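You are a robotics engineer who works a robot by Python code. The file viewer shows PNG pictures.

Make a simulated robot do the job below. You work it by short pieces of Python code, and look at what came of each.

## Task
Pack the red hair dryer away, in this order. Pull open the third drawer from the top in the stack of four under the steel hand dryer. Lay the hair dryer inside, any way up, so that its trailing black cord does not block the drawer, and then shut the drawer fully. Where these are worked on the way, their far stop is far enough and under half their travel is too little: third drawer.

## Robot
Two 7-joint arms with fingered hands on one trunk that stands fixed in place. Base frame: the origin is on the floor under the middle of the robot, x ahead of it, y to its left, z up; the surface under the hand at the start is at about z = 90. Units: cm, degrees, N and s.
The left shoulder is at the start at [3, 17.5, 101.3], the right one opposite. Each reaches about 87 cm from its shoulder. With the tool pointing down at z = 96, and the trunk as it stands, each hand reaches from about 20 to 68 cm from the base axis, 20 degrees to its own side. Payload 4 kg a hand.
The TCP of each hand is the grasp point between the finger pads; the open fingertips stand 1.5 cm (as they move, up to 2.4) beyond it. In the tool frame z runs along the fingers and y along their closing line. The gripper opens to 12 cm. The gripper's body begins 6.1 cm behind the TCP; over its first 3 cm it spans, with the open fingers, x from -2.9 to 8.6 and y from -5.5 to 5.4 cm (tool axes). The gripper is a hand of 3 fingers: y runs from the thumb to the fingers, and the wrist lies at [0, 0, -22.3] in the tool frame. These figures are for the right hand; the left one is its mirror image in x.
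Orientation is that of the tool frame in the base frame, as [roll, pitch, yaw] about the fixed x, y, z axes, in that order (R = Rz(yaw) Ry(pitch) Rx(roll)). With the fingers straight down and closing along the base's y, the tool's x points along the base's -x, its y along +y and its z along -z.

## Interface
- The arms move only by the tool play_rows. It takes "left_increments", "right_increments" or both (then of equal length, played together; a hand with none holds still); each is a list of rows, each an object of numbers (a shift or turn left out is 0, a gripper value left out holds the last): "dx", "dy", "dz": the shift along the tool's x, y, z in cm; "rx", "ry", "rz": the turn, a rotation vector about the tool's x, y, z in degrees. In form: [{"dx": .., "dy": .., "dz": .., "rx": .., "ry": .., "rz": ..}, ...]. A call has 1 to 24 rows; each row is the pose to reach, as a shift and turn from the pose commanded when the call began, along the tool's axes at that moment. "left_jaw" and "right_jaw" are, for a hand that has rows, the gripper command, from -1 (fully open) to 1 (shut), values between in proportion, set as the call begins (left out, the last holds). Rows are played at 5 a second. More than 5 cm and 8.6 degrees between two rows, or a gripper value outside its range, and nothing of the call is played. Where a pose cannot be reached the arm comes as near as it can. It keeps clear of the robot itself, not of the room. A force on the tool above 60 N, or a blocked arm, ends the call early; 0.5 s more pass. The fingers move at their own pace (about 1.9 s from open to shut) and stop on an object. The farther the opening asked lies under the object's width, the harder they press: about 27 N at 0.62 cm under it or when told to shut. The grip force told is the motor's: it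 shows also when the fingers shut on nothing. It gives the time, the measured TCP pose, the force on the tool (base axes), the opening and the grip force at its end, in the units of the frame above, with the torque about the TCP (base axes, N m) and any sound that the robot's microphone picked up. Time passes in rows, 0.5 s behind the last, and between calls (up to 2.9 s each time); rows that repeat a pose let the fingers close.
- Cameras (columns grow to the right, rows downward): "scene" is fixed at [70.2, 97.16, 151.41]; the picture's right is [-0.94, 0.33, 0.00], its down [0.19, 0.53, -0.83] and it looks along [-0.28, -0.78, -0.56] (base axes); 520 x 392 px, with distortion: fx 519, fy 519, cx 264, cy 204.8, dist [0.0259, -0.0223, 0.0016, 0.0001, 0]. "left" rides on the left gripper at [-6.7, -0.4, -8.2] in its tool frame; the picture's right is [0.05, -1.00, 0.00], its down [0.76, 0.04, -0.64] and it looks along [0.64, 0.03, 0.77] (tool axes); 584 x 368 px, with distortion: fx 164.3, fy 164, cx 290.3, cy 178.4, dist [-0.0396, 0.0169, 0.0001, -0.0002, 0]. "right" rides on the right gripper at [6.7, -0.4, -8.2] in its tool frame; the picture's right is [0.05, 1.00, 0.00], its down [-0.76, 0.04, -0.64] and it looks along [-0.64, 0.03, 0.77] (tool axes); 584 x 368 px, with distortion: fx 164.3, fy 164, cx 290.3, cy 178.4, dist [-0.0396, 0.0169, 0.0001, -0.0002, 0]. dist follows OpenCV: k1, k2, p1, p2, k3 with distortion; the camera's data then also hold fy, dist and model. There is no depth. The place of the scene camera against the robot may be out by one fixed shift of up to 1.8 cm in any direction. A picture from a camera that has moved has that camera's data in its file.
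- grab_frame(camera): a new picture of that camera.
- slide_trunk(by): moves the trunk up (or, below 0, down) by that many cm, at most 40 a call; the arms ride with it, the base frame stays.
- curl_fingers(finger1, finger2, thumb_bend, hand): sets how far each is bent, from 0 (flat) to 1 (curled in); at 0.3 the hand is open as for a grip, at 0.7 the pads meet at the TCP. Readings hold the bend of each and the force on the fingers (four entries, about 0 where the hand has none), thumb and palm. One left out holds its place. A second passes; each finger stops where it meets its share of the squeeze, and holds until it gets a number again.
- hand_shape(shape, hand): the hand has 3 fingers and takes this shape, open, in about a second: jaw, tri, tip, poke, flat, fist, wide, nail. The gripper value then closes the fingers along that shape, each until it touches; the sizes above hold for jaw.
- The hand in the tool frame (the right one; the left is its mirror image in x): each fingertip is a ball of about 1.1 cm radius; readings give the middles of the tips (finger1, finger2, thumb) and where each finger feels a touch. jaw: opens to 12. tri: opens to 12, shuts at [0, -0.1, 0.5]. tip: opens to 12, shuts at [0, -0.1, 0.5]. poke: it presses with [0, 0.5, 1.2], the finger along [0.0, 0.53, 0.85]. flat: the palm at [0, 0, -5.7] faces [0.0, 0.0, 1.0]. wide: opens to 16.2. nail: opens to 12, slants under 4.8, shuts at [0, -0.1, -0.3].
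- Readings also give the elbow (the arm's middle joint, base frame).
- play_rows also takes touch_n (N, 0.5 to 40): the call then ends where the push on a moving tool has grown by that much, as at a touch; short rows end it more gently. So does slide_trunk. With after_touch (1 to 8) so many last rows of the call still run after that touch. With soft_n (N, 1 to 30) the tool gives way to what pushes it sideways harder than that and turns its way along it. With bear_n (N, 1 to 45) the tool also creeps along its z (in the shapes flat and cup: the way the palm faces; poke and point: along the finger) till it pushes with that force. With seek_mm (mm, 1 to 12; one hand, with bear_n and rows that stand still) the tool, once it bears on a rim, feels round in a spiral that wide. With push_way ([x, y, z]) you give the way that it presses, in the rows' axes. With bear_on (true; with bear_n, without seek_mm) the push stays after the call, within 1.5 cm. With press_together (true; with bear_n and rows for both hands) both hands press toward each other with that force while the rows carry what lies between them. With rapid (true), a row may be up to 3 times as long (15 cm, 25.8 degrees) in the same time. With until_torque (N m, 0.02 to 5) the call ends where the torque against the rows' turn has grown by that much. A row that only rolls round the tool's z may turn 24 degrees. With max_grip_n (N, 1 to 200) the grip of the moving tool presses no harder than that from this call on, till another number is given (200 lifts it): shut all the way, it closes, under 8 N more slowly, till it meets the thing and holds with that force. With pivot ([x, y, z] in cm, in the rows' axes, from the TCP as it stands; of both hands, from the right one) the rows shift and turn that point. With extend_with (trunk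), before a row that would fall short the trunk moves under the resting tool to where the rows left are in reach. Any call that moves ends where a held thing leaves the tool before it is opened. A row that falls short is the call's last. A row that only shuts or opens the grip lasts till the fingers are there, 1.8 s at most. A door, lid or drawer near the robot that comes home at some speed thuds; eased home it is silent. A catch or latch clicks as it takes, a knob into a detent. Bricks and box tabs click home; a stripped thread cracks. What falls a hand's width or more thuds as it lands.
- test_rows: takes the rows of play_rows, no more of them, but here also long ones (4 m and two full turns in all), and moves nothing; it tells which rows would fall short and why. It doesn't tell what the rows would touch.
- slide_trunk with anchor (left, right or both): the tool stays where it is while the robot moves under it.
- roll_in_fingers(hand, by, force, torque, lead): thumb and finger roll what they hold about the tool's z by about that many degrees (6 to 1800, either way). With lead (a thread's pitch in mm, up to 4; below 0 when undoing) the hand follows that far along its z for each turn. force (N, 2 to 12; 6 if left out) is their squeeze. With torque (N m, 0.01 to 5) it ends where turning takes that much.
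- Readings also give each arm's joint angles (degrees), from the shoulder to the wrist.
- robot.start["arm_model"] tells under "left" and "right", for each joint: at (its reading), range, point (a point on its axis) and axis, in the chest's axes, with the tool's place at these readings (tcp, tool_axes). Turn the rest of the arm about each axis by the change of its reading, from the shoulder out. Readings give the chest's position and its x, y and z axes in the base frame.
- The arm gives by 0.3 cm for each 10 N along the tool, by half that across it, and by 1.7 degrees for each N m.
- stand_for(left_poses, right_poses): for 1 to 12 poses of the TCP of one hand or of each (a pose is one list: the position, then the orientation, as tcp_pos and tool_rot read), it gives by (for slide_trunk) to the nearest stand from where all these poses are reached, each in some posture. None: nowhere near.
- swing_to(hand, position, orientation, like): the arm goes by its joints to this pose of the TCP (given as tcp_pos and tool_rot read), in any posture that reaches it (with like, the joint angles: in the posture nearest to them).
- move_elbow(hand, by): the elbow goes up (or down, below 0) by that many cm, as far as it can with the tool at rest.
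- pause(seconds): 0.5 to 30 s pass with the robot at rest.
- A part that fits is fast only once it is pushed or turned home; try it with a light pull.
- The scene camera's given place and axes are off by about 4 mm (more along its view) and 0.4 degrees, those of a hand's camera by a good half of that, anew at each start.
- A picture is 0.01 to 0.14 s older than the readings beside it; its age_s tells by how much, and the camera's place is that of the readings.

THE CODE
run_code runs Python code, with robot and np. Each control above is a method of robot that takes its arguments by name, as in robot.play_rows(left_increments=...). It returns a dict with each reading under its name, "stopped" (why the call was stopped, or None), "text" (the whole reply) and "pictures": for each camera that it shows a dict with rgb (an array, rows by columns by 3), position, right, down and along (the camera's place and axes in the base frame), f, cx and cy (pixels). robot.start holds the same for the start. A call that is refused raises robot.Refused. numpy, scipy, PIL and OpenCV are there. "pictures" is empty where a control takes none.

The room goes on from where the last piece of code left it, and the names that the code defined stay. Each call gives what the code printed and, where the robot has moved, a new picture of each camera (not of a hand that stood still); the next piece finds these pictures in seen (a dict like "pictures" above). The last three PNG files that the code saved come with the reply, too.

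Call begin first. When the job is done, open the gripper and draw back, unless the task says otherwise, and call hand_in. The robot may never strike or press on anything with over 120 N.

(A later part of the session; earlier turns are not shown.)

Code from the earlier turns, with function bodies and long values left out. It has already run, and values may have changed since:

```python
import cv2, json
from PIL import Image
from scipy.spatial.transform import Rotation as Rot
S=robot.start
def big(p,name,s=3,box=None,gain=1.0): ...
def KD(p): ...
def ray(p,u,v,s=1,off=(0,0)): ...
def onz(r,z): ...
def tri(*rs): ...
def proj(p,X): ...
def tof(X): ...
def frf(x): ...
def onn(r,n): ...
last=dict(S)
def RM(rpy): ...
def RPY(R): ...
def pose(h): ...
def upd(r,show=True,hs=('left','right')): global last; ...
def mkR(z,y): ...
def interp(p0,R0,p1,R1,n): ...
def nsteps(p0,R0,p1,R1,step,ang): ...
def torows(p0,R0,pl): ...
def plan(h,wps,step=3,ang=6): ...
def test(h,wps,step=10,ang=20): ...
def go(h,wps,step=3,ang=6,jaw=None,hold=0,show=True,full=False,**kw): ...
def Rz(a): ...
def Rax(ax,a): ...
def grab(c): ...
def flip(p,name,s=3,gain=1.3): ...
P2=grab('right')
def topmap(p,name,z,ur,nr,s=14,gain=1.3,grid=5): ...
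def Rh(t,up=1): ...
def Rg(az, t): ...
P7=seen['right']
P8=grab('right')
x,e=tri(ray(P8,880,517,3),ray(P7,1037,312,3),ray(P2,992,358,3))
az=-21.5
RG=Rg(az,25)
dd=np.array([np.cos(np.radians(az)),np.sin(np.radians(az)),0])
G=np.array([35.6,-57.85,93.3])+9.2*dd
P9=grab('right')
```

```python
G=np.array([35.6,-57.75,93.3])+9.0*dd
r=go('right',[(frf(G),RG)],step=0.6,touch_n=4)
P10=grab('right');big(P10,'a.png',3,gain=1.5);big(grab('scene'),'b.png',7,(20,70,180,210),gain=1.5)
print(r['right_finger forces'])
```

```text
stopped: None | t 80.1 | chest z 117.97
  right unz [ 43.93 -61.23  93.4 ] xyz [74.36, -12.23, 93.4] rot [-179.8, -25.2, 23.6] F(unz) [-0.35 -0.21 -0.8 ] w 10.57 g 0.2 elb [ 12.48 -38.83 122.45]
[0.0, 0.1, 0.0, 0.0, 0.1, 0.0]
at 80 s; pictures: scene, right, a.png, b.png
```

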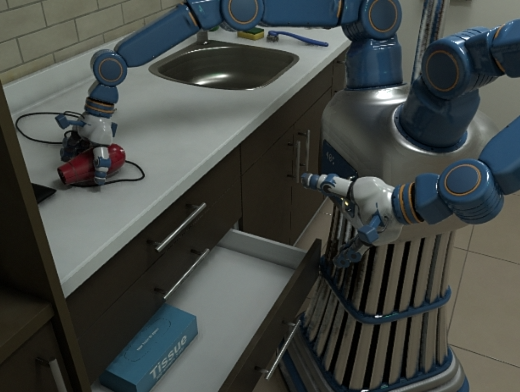

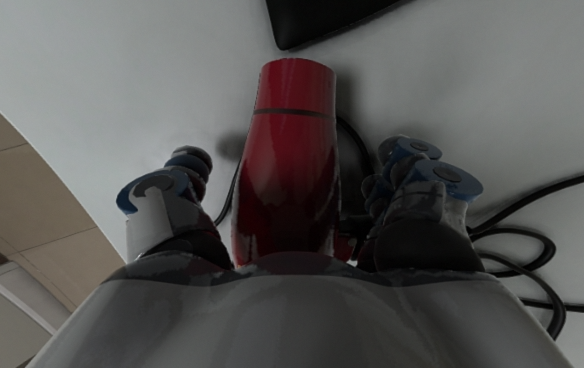

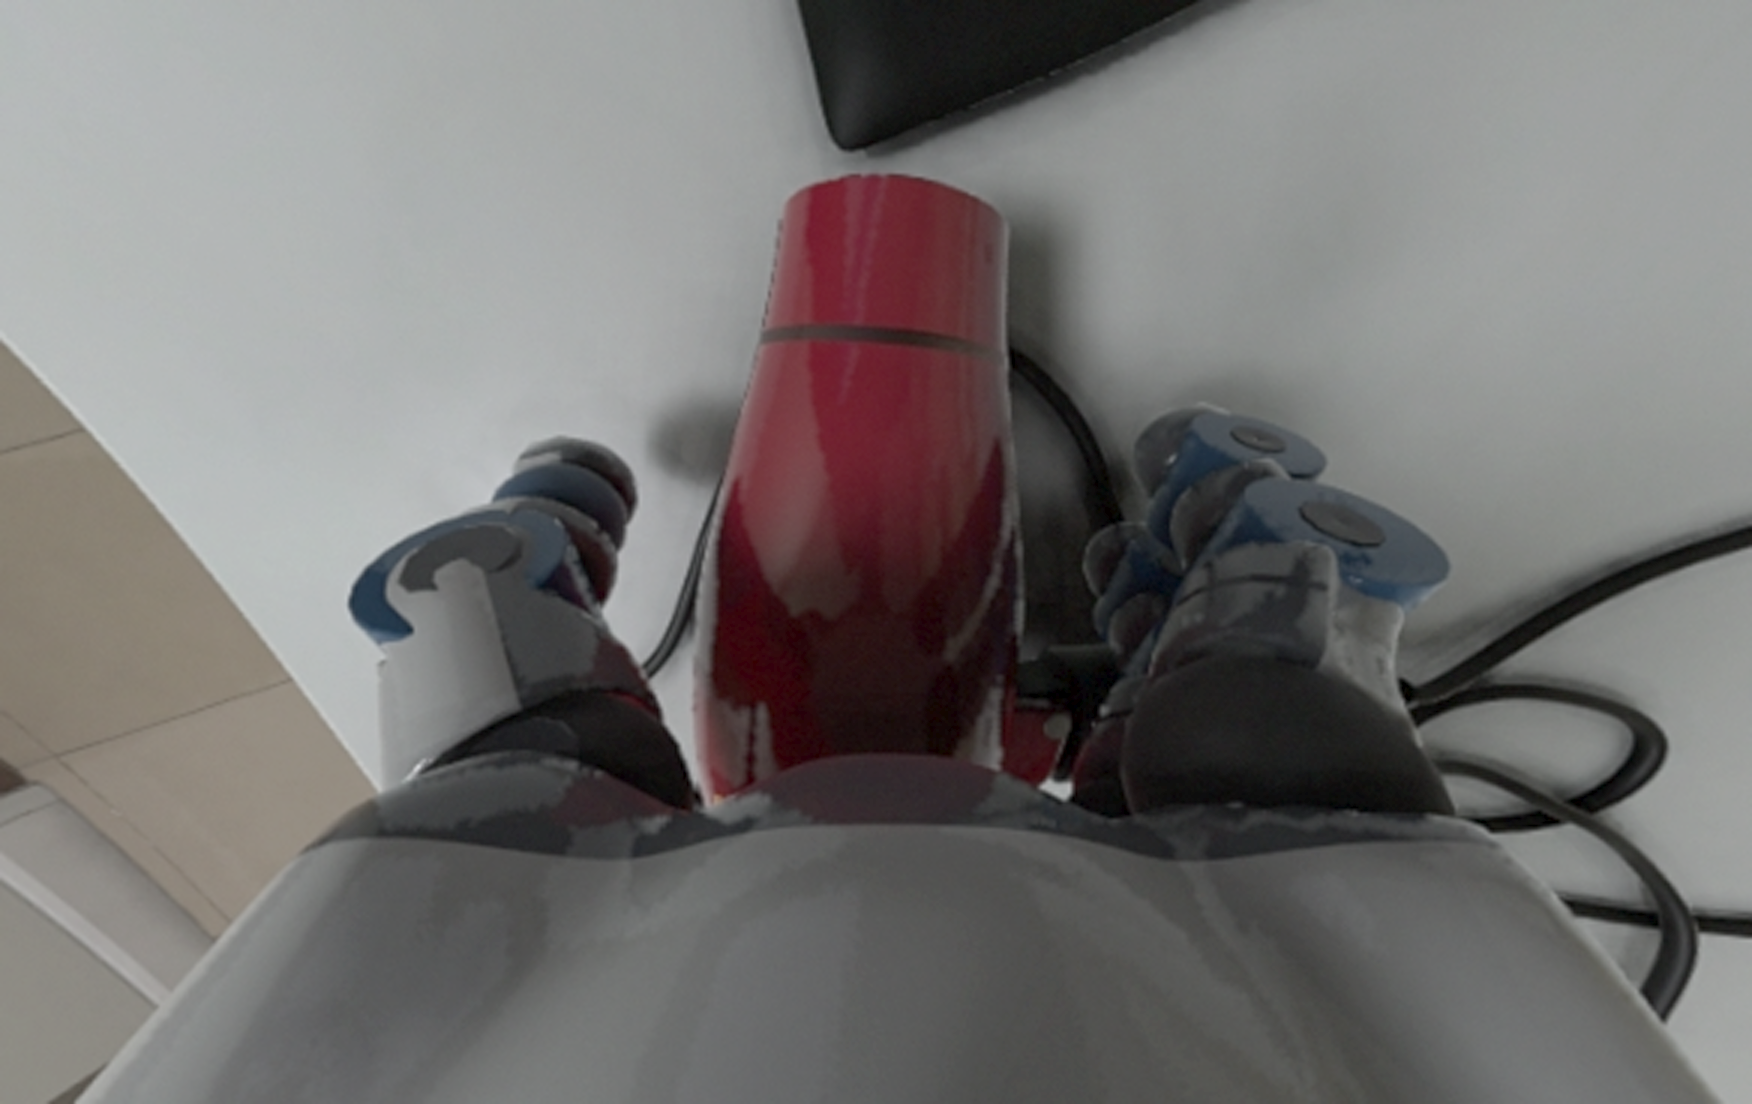

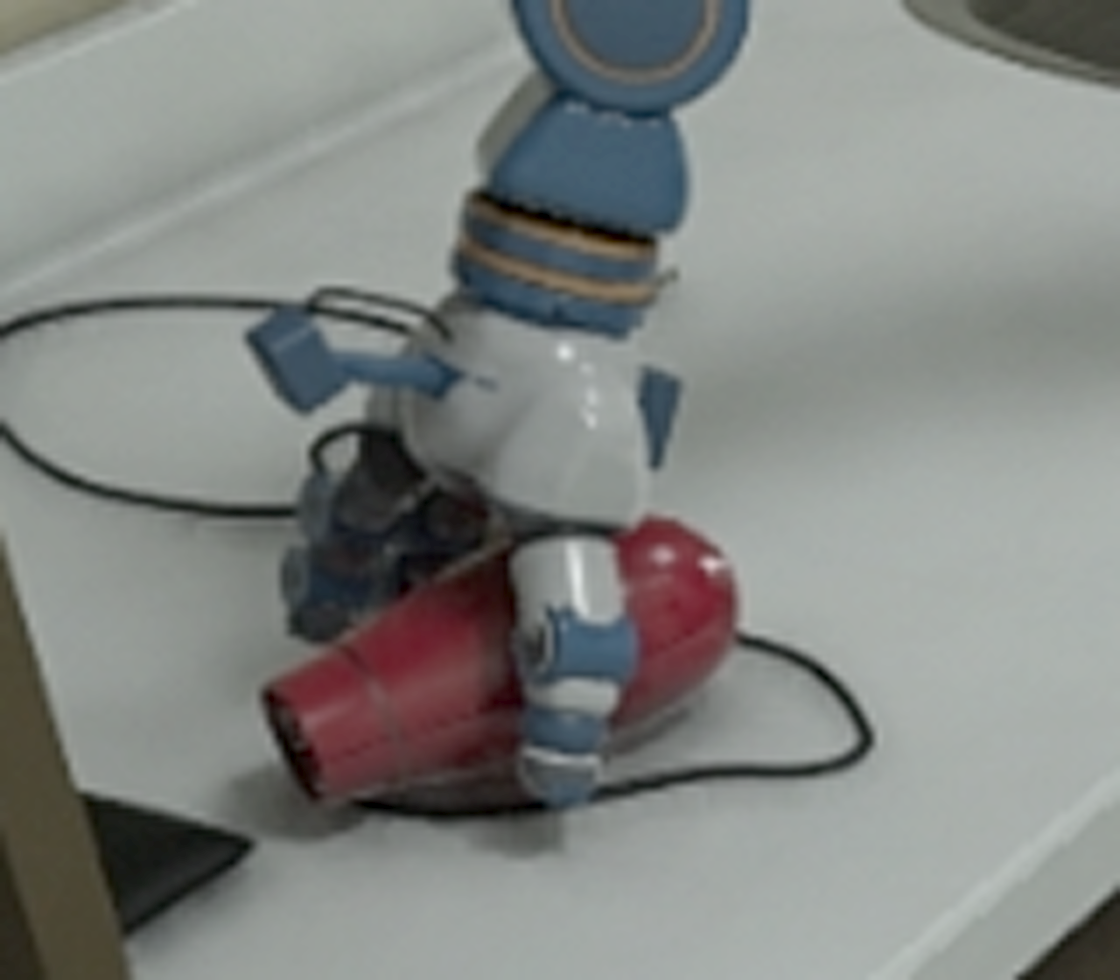

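```python
G=np.array([35.6,-57.75,92.8])+8.4*dd
r=go('right',[(frf(G),RG)],step=0.25,touch_n=3)
r=go('right',[(None,RG)],jaw=1,hold=9)
print(r.get('right_touch'),r['right_finger forces'],r['right_fingertips'])
P11=grab('right')
r=go('right',[(frf(G+[0,0,3]),RG)],step=0.6,hold=3)
print(r.get('right_touch'),r['right_finger forces'],r.get('right_mean force'),r['right_moment'])
big(grab('scene'),'b.png',7,(20,70,180,210),gain=1.5)
```

```text
stopped: None | t 81.3 | chest z 117.97
  right unz [ 43.48 -60.68  92.84] xyz [73.65, -12.16, 92.84] rot [-179.9, -25.2, 23.7] F(unz) [ 0.35 -1.2   1.5 ] w 10.57 g 0.0 elb [ 12.3  -38.76 123.57]
stopped: None | t 83.7 | chest z 117.97
  right unz [ 43.49 -60.69  92.7 ] xyz [73.67, -12.16, 92.7] rot [179.6, -24.7, 23.5] F(unz) [ 1.06 -2.05  0.5 ] w 5.84 g 14.4 elb [ 12.26 -38.57 123.27]
[[1.39, 2.88, 0.48], [-2.45, 5.06, -1.88], [-0.17, -3.17, -0.13]] [0.7, 2.4, 0.0, 0.0, 1.5, 0.1] [[1.52, 3.85, 0.54], [-1.43, 3.9, 0.54], [-0.07, -4.23, 0.38]]
stopped: None | t 86.2 | chest z 117.97
  right unz [ 43.42 -60.89  95.9 ] xyz [73.76, -12.35, 95.9] rot [179.9, -25.1, 23.3] F(unz) [-0.42  0.28 -2.9 ] w 5.46 g 26.9 elb [ 11.75 -38.56 125.46]
[[1.45, 3.0, 0.35], [-1.44, 3.1, 0.21], [-0.14, -3.01, -0.09]] [13.6, 13.2, 0.1, 0.1, 23.9, 0.0] [0.0, -0.09, -3.35] [0.09, -0.02, 0.0]
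at 86 s; pictures: scene, right, b.png
```

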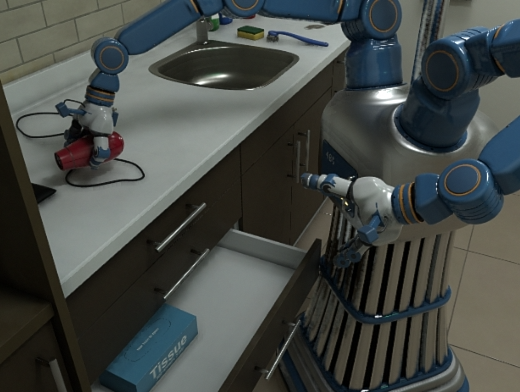

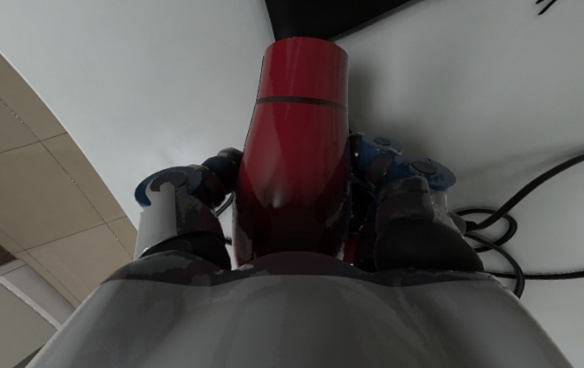

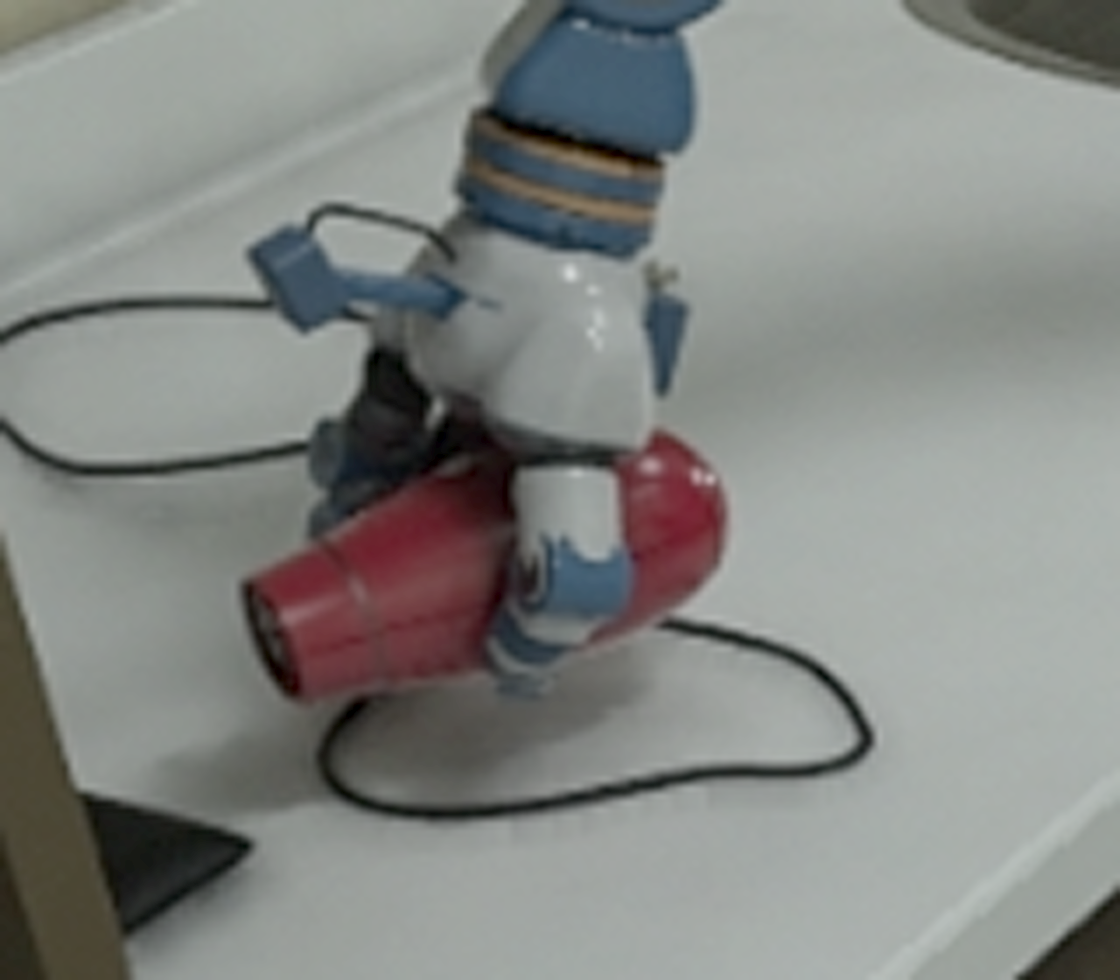

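```python
r=go('right',[(frf([40,-58,106]),RG),(frf([34,-50,118]),Rg(-35,25))],step=1.5,ang=3)
print(r.get('right_touch'),r['right_finger forces'])
big(grab('scene'),'b.png',5,(0,0,280,240),gain=1.5)
big(grab('left'),'a.png',5,(250,0,500,220),gain=1.5)
```

```text
stopped: None | t 90.6 | chest z 117.98
  right unz [ 33.84 -50.13 118.05] xyz [59.38, -11.52, 118.05] rot [-179.7, -24.9, 10.3] F(unz) [ 0.14  0.42 -2.9 ] w 5.46 g 26.8 elb [  0.59 -29.11 146.15]
[[1.35, 3.01, 0.38], [-1.4, 3.08, 0.19], [-0.1, -3.0, -0.13]] [13.8, 13.9, 0.0, 0.1, 23.5, 0.1]
at 91 s; pictures: scene, right, b.png, a.png
```

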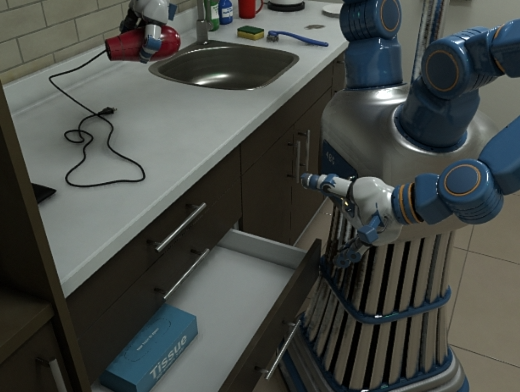

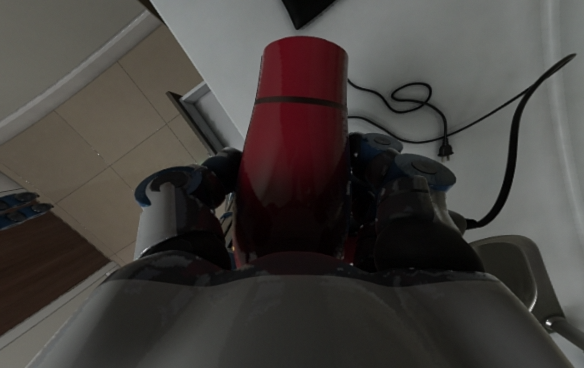

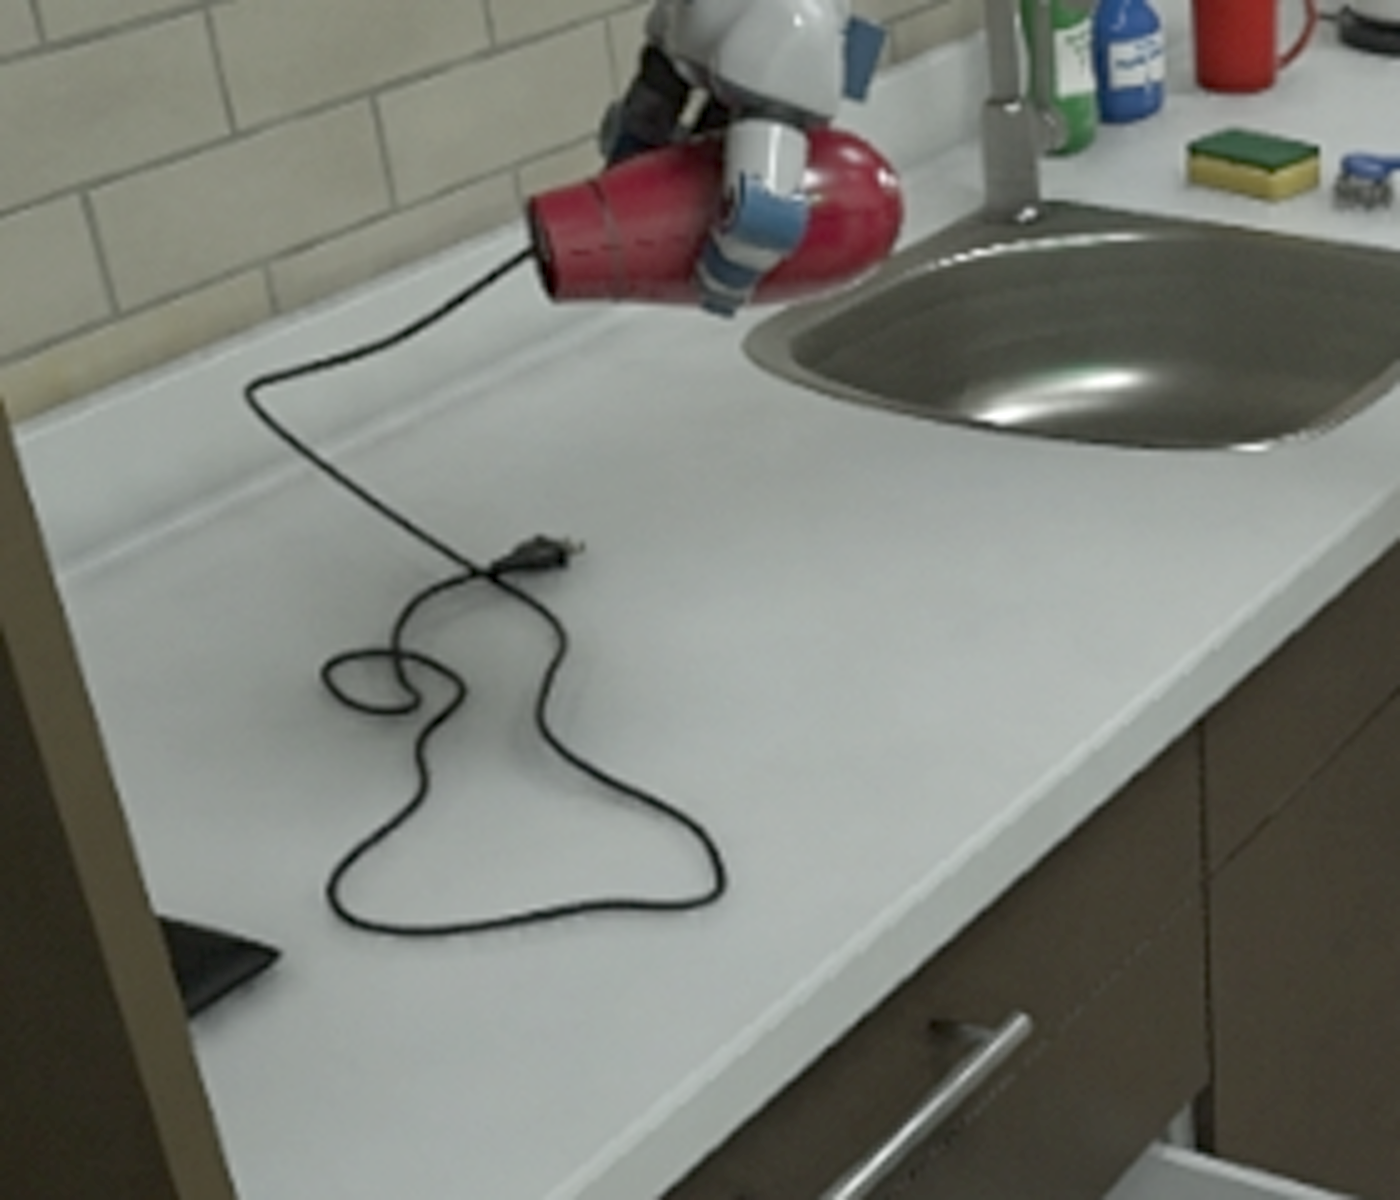

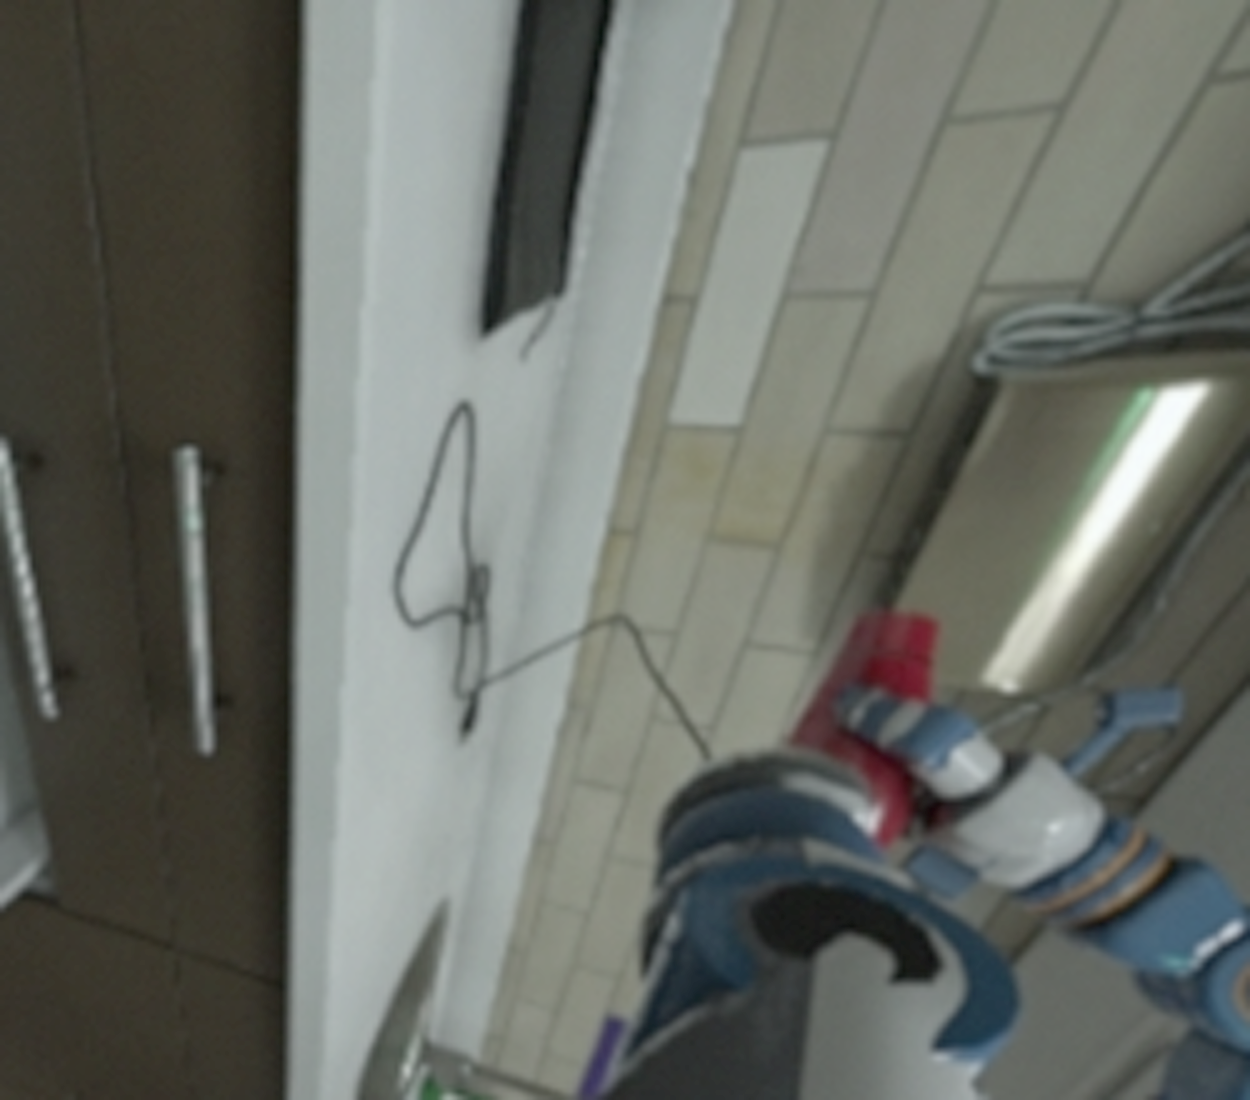

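```python
r=go('right',[(frf([32,-42,122]),Rg(-50,25))],step=1.5,ang=3)
r=upd(robot.slide_trunk(by=22))
r=go('left',[(frf([55,0,120]),Rh(12,-1))])
def showL(name='a.png',s=3,gain=1.5):
    p=grab('left');im=cv2.resize(np.ascontiguousarray(np.rot90(p['rgb'][:290],1)),None,fx=s,fy=s,interpolation=cv2.INTER_CUBIC)
    Image.fromarray((255*(im/255.)**(1/gain)).astype(np.uint8)).save(name);return p
big(grab('scene'),'b.png',5,(0,0,280,240),gain=1.5)
PLa=showL()
```

```text
stopped: None | t 92.6 | chest z 117.98
  right unz [ 32.19 -41.9  122.01] xyz [52.39, -6.86, 122.01] rot [179.7, -24.9, -5.1] F(unz) [-0.07  0.35 -4.4 ] w 5.46 g 27.3 elb [ -1.67 -23.46 148.99]
stopped: None | t 95.8 | chest z 139.8
  left unz [ 51.92  -2.   123.94] xyz [38.13, 35.3, 123.94] rot [-118.2, 0.4, -134.9] F(unz) [0.07 0.49 0.7 ] w 11.85 g 0.1 elb [ 33.68  33.64 154.32]
  right unz [ 32.26 -42.04 143.98] xyz [52.54, -6.92, 143.98] rot [179.9, -24.8, -5.0] F(unz) [-0.78 -0.07 -4.4 ] w 5.39 g 26.7 elb [ -2.13 -23.99 170.9 ]
stopped: None | t 97.5 | chest z 139.81
  left unz [ 54.92   0.16 120.18] xyz [38.72, 38.95, 120.18] rot [-101.8, -0.2, -135.0] F(unz) [0.  0.  0.5] w 11.85 g 0.0 elb [ 35.22  36.44 143.27]
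at 98 s; pictures: scene, right, left, b.png, a.png
```

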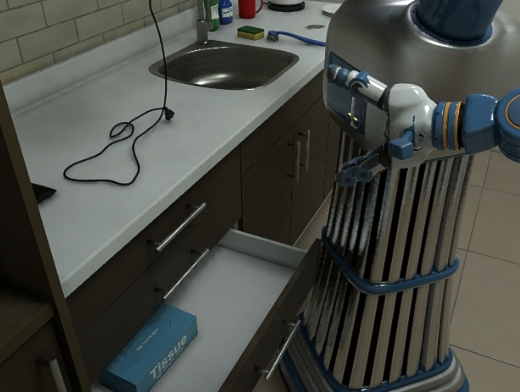

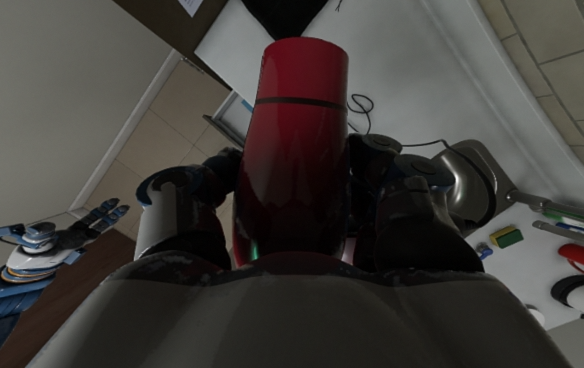

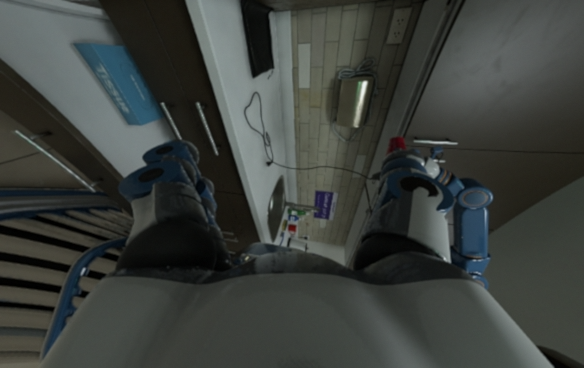

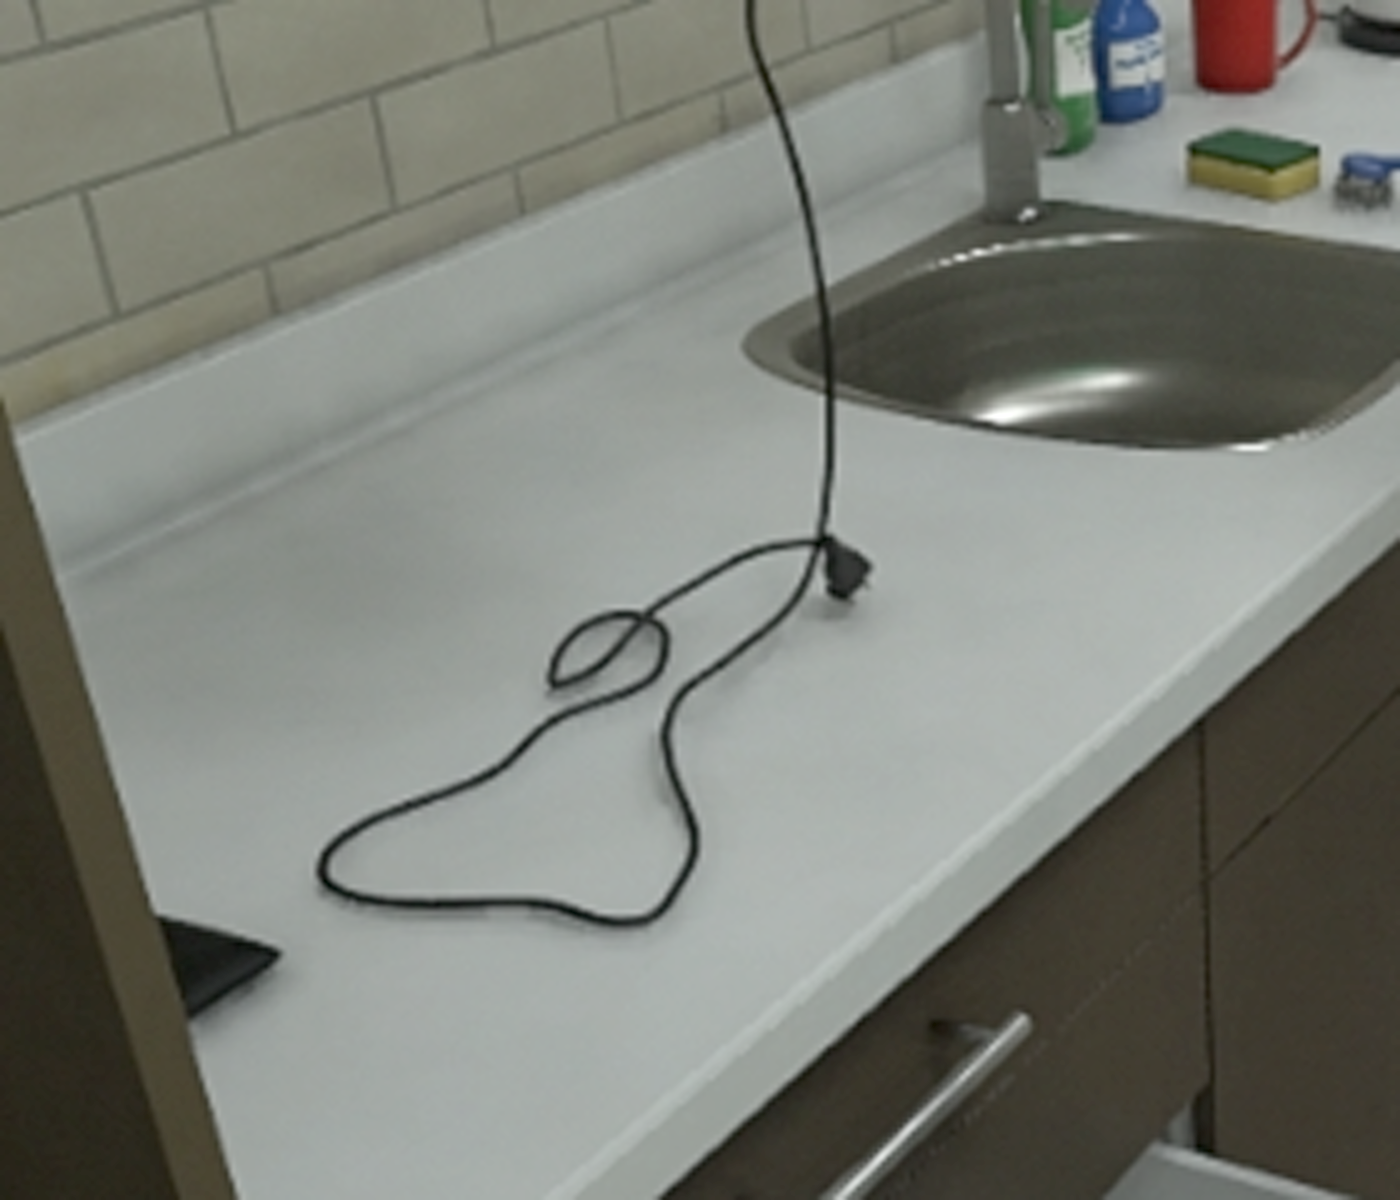

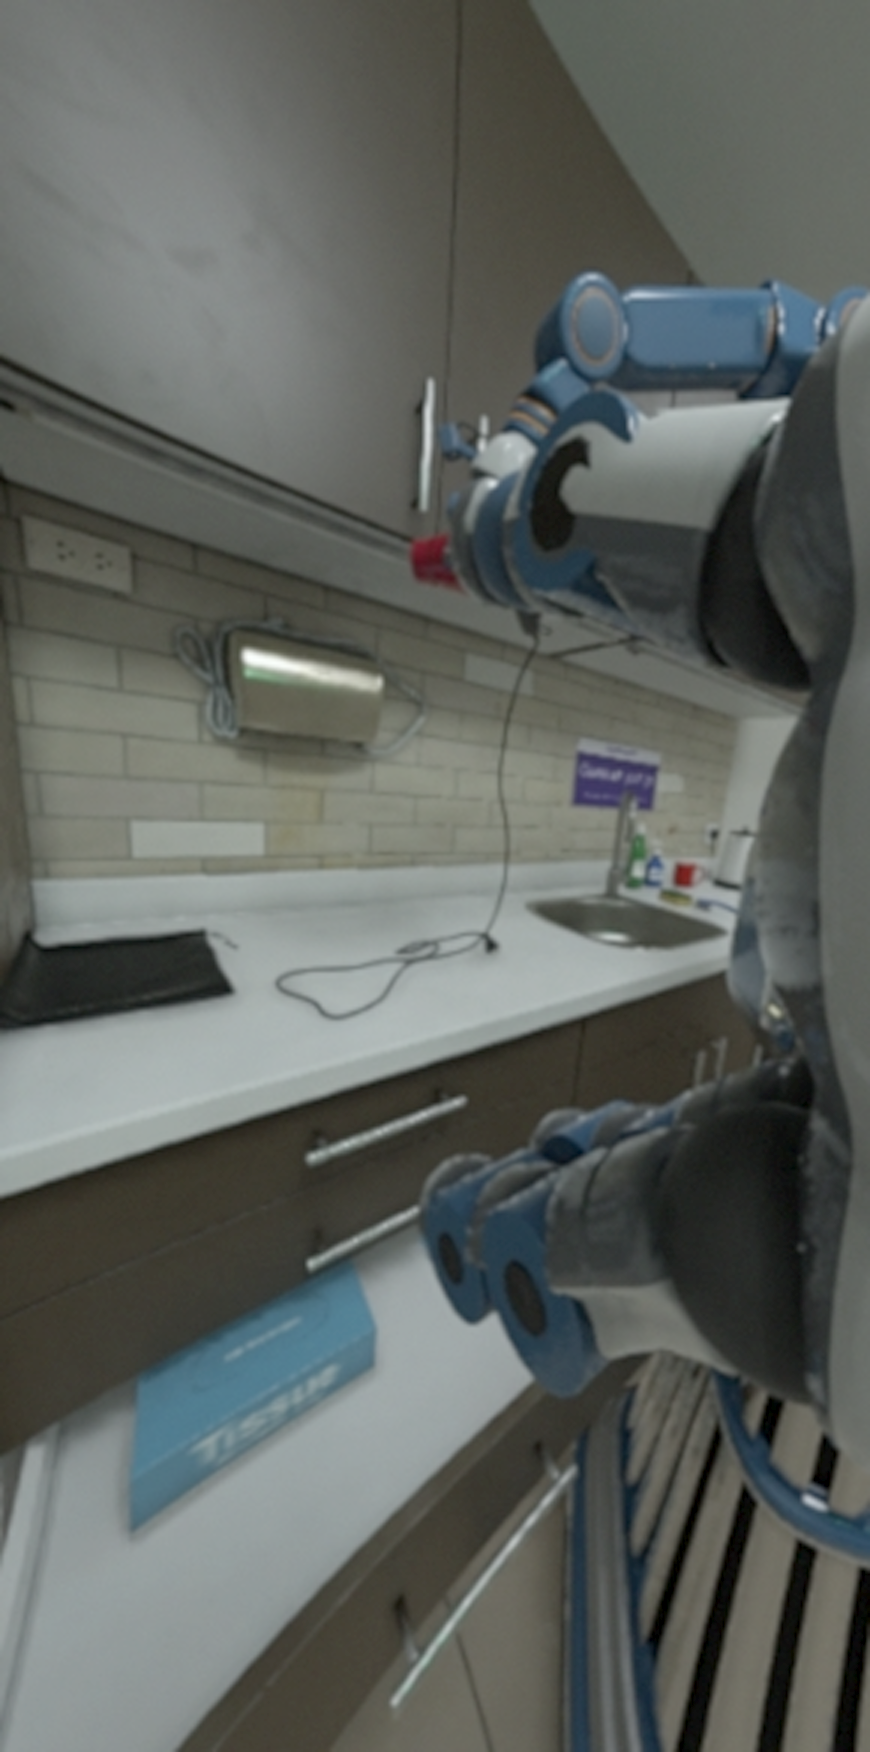

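```python
def rL(p,x,y,s=3):  # pixel in the upright left view
    return ray(p,584*s-1-y,x,s)
for n in (-64,-68,-72):
    print(n,'cab bottom',tof(onn(rL(PLa,200,447),n)),'top',tof(onn(rL(PLa,600,130),n)),'handle',tof(onn(rL(PLa,425,510),n+3)))
print('cab corner/wall',tof(onn(rL(PLa,10,480),-104)))
s3=grab('scene')
x,e=tri(rL(PLa,490,943),ray(s3,845,572,5));print('plug',tof(x),e)
for t,z in ((70,190),(95,200),(115,208)):
    print(t,robot.stand_for(right_poses=[list(frf([30,n,z]))+RPY(Rg(-60,t)) for n in (-38,-24)])['text'])
```

```text
-64 cab bottom [ 53.8  -64.   154.83] top [  1.12 -64.   219.26] handle [ 28.45 -61.   157.48]
-68 cab bottom [ 53.35 -68.   156.64] top [ -2.24 -68.   224.64] handle [ 26.52 -65.   159.52]
-72 cab bottom [ 52.91 -72.   158.45] top [ -5.61 -72.   230.02] handle [ 24.59 -69.   161.57]
cab corner/wall [  72.1  -104.    157.95]
plug [ 12.19 -60.27  93.23] [0.25, 0.25]
70 by: None
95 by: None
115 by: None
at 98 s; pictures: scene
```

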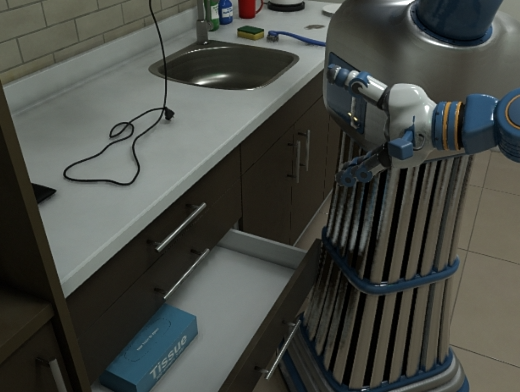

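```python
from scipy.optimize import least_squares
AM=S['arm_model']
def fk(h,q,cz):
    m=AM[h];R=np.eye(3);t=np.zeros(3);pts=[]
    for i in range(7):
        a=np.array(m['axis'][i]);c=np.array(m['point'][i]);pts.append(R@c+t)
        Ri=Rax(a,q[i]-m['at'][i]);t=t+R@(c-Ri@c);R=R@Ri
    o=np.array([0.1,0,cz])
    return R@np.array(m['tcp'])+t+o,R@np.array(m['tool_axes']).T,np.array(pts)+o
def ik(h,p,Rt,cz,q0=None):
    q0=np.array(last[h+'_joint angles'] if q0 is None else q0,float);rg=np.array(AM[h]['range'])
    lo,hi=rg[:,0]+3,rg[:,1]-3;q0=np.clip(q0,lo+.1,hi-.1)
    def f(q):
        x,R,_=fk(h,q,cz);return np.r_[x-p,Rot.from_matrix(R@Rt.T).as_rotvec()*30,(q-q0)*0.002]
    s=least_squares(f,q0,bounds=(lo,hi));return s.x,np.linalg.norm(s.fun[:6])
print(fk('right',last['right_joint angles'],last['chest position'][2])[0],last['right_tcp_pos'],last['right_joint angles'])
for az in (-30,-60):
  for t,z in ((50,175),(70,185),(70,190),(95,195),(95,200),(115,205),(115,210)):
    q,e=ik('right',frf([30,-32,z]),Rg(az,t),147.5);print(az,t,z,q.round(0),round(e,2))
for az,u in ((-45,35),(-60,35),(-60,40),(-75,38),(-75,42)):
    q,e=ik('right',frf([u,-31,49.5]),Rg(az,25),104);print('drawer',az,u,q.round(0),round(e,2),tof(fk('right',q,104)[2][[3,5]]).ravel())
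```

```text
[ 52.41  -6.98 144.02] [52.57, -6.95, 144.01] [-44.1, 22.6, -24.2, 96.0, -26.3, 50.1, 128.3]
-30 50 175 [-58.   1. -12.  92. -40.  58. 125.] 0.0
-30 70 185 [-58.  -2.  -7.  89. -56.  51. 133.] 0.0
-30 70 190 [-62.   2.  -9.  75. -50.  58. 124.] 0.0
-30 95 195 [-58.  -4.  -5.  89. -84.  37. 153.] 0.0
-30 95 200 [-62.   1.  -8.  75. -73.  41. 139.] 0.0
-30 115 205 [  24.    7.   84.   80. -116.   37.  169.] 0.02
-30 115 210 [-66.   7. -15.  64. -91.  27. 153.] 0.0
-60 50 175 [-69.  13. -19.  84. -54.  78. 156.] 0.0
-60 70 185 [-75.  12. -18.  79. -72.  78. 158.] 0.0
-60 70 190 [-79.  18. -26.  63. -66.  79. 146.] 0.0
-60 95 195 [-76.  12. -17.  79. -97.  71. 164.] 0.0
-60 95 200 [-82.  18. -28.  63. -88.  68. 152.] 0.0
-60 115 205 [ -76.   16.  -23.   69. -113.   61.  168.] 0.0
-60 115 210 [-84.  26. -44.  50. -93.  50. 155.] 0.0
drawer -45 35 [-44. 108. -33.  84.   2. -14. 138.] 0.0 [ 22.82 -14.96  98.62  28.37 -24.34  69.68]
drawer -60 35 [-49. 111. -36.  80.   7.  -4. 154.] 0.0 [ 22.55 -12.07  97.61  30.31 -22.85  69.68]
drawer -60 40 [-46. 113. -37.  66.  -3.   6. 163.] 0.0 [ 22.28 -13.34  96.07  35.31 -22.85  69.68]
drawer -75 38 [-49. 115. -41.  66.   9.  13. 169.] 0.04 [ 22.02 -11.54  95.5   35.56 -21.94  69.71]
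drawer -75 42 [-45. 115. -40.  56.   6.  20. 169.] 1.24 [ 22.   -13.64  94.94  38.98 -22.6   70.69]
at 98 s; pictures: none, as the robot has not moved
```

```python
r=upd(robot.slide_trunk(by=7))
r=test('right',[(frf([32,-40,165]),Rg(-50,35)),(frf([31,-38,180]),Rg(-50,60)),(frf([30,-36,195]),Rg(-50,90)),(frf([30,-34,206]),Rg(-50,110))],step=6,ang=12)
big(grab('scene'),'b.png',5,(0,0,280,240),gain=1.5)
```

```text
stopped: None | t 99.0 | chest z 146.81
  left unz [ 55.01   0.08 127.07] xyz [38.84, 38.96, 127.07] rot [-101.8, -0.2, -135.0] F(unz) [ 0.35 -0.35 -0.3 ] w 11.85 g 0.0 elb [ 35.12  36.35 150.26]
  right unz [ 32.24 -41.95 150.92] xyz [52.46, -6.87, 150.92] rot [179.8, -24.8, -5.0] F(unz) [-0.07 -0.92 -4.5 ] w 5.36 g 26.8 elb [ -2.13 -23.68 178.12]
every row is in reach
right fingertips at the last pose, as now bent (base frame): [[44.6, -6.6, 207.6], [45.7, -6.8, 204.8], [45.6, 0.9, 206.1]]
at 99 s; pictures: scene, right, left, b.png
```

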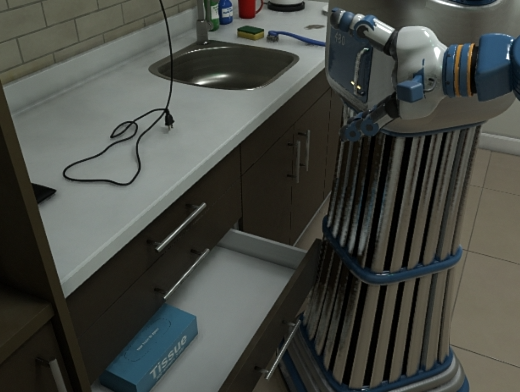

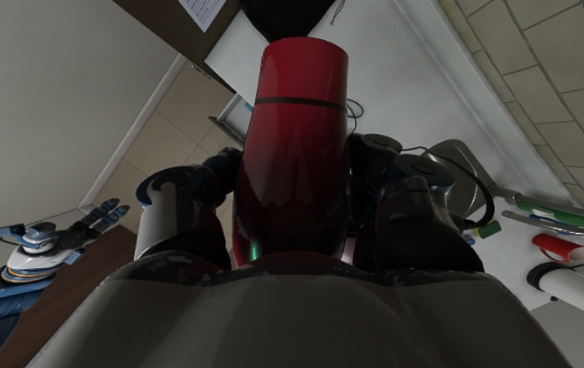

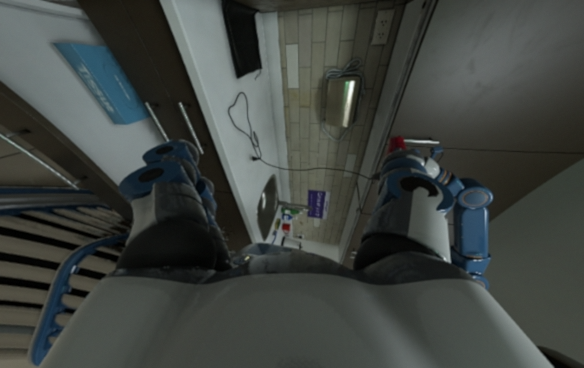

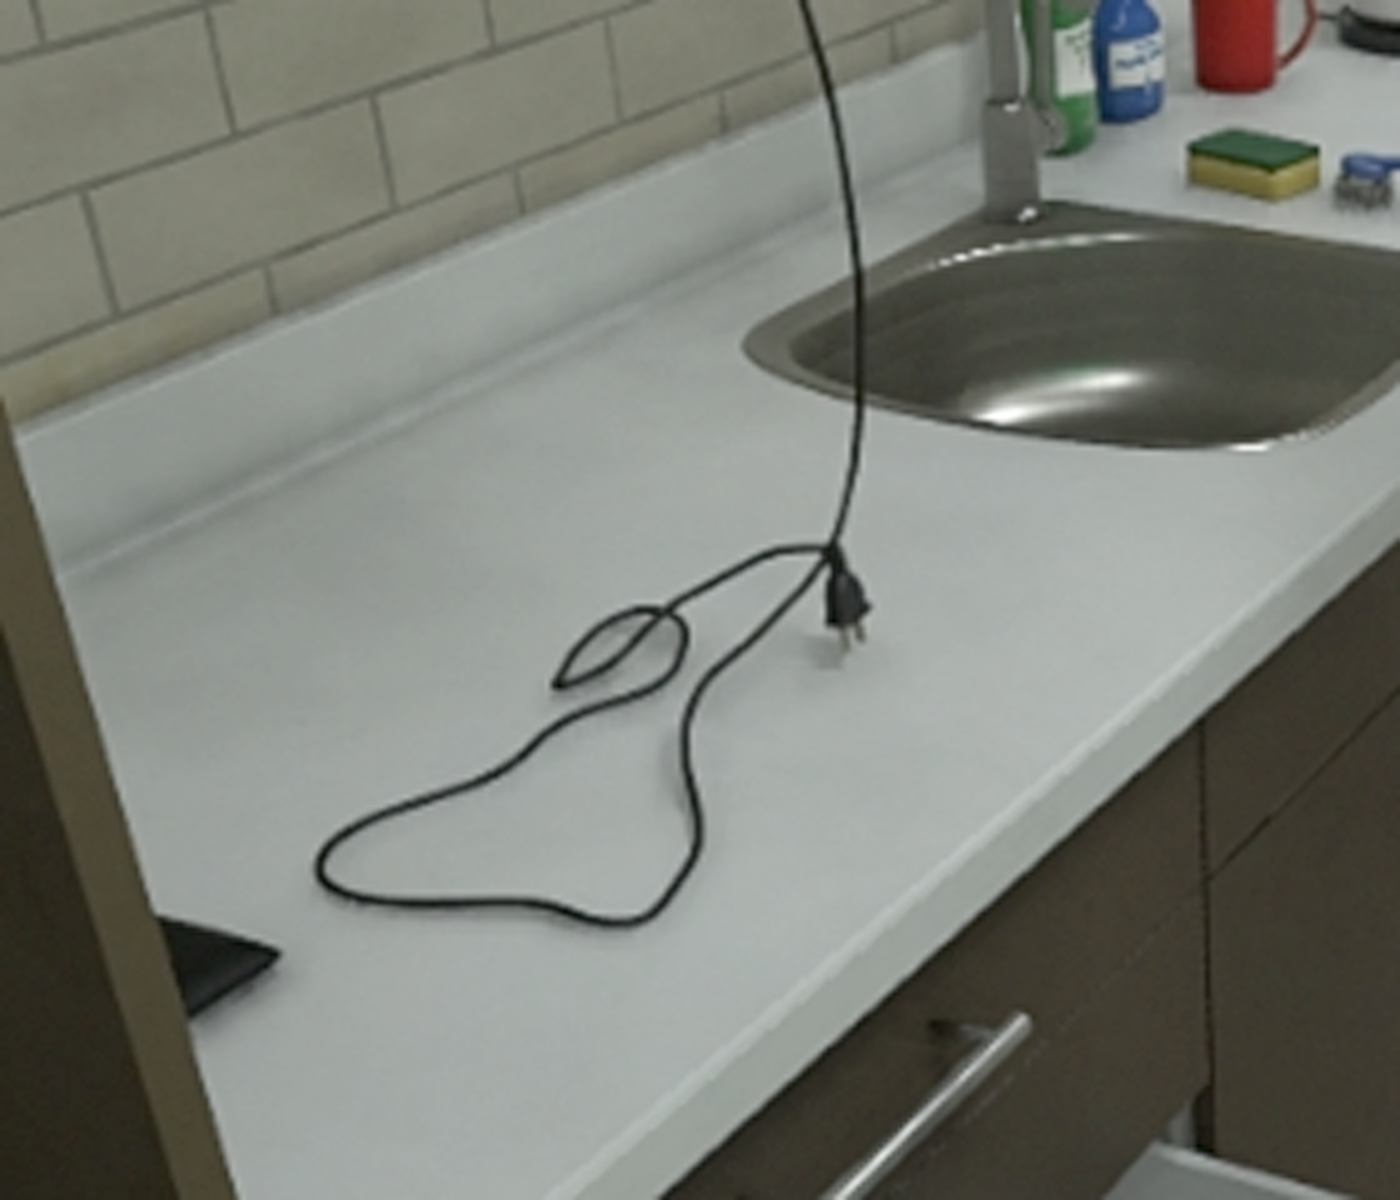

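```python
r=go('right',[(frf([32,-41,165]),Rg(-50,35)),(frf([31,-40,180]),Rg(-50,60))],step=1.3,ang=2.5)
print(r.get('right_touch'),r['right_finger forces'])
big(grab('scene'),'b.png',5,(0,0,280,240),gain=1.5)
PLa=showL()
```

```text
stopped: None | t 104.7 | chest z 146.82
  right unz [ 30.87 -39.85 180.12] xyz [50.01, -6.35, 180.12] rot [179.7, -60.3, -4.9] F(unz) [ 0.71  0.42 -4.5 ] w 5.35 g 26.3 elb [ -9.99 -21.5  179.83]
[[1.31, 2.84, 0.34], [-1.42, 3.06, 0.22], [-0.08, -3.12, 0.0]] [13.1, 14.0, 0.1, 0.0, 23.5, 0.0]
at 106 s; pictures: scene, right, b.png, a.png
```

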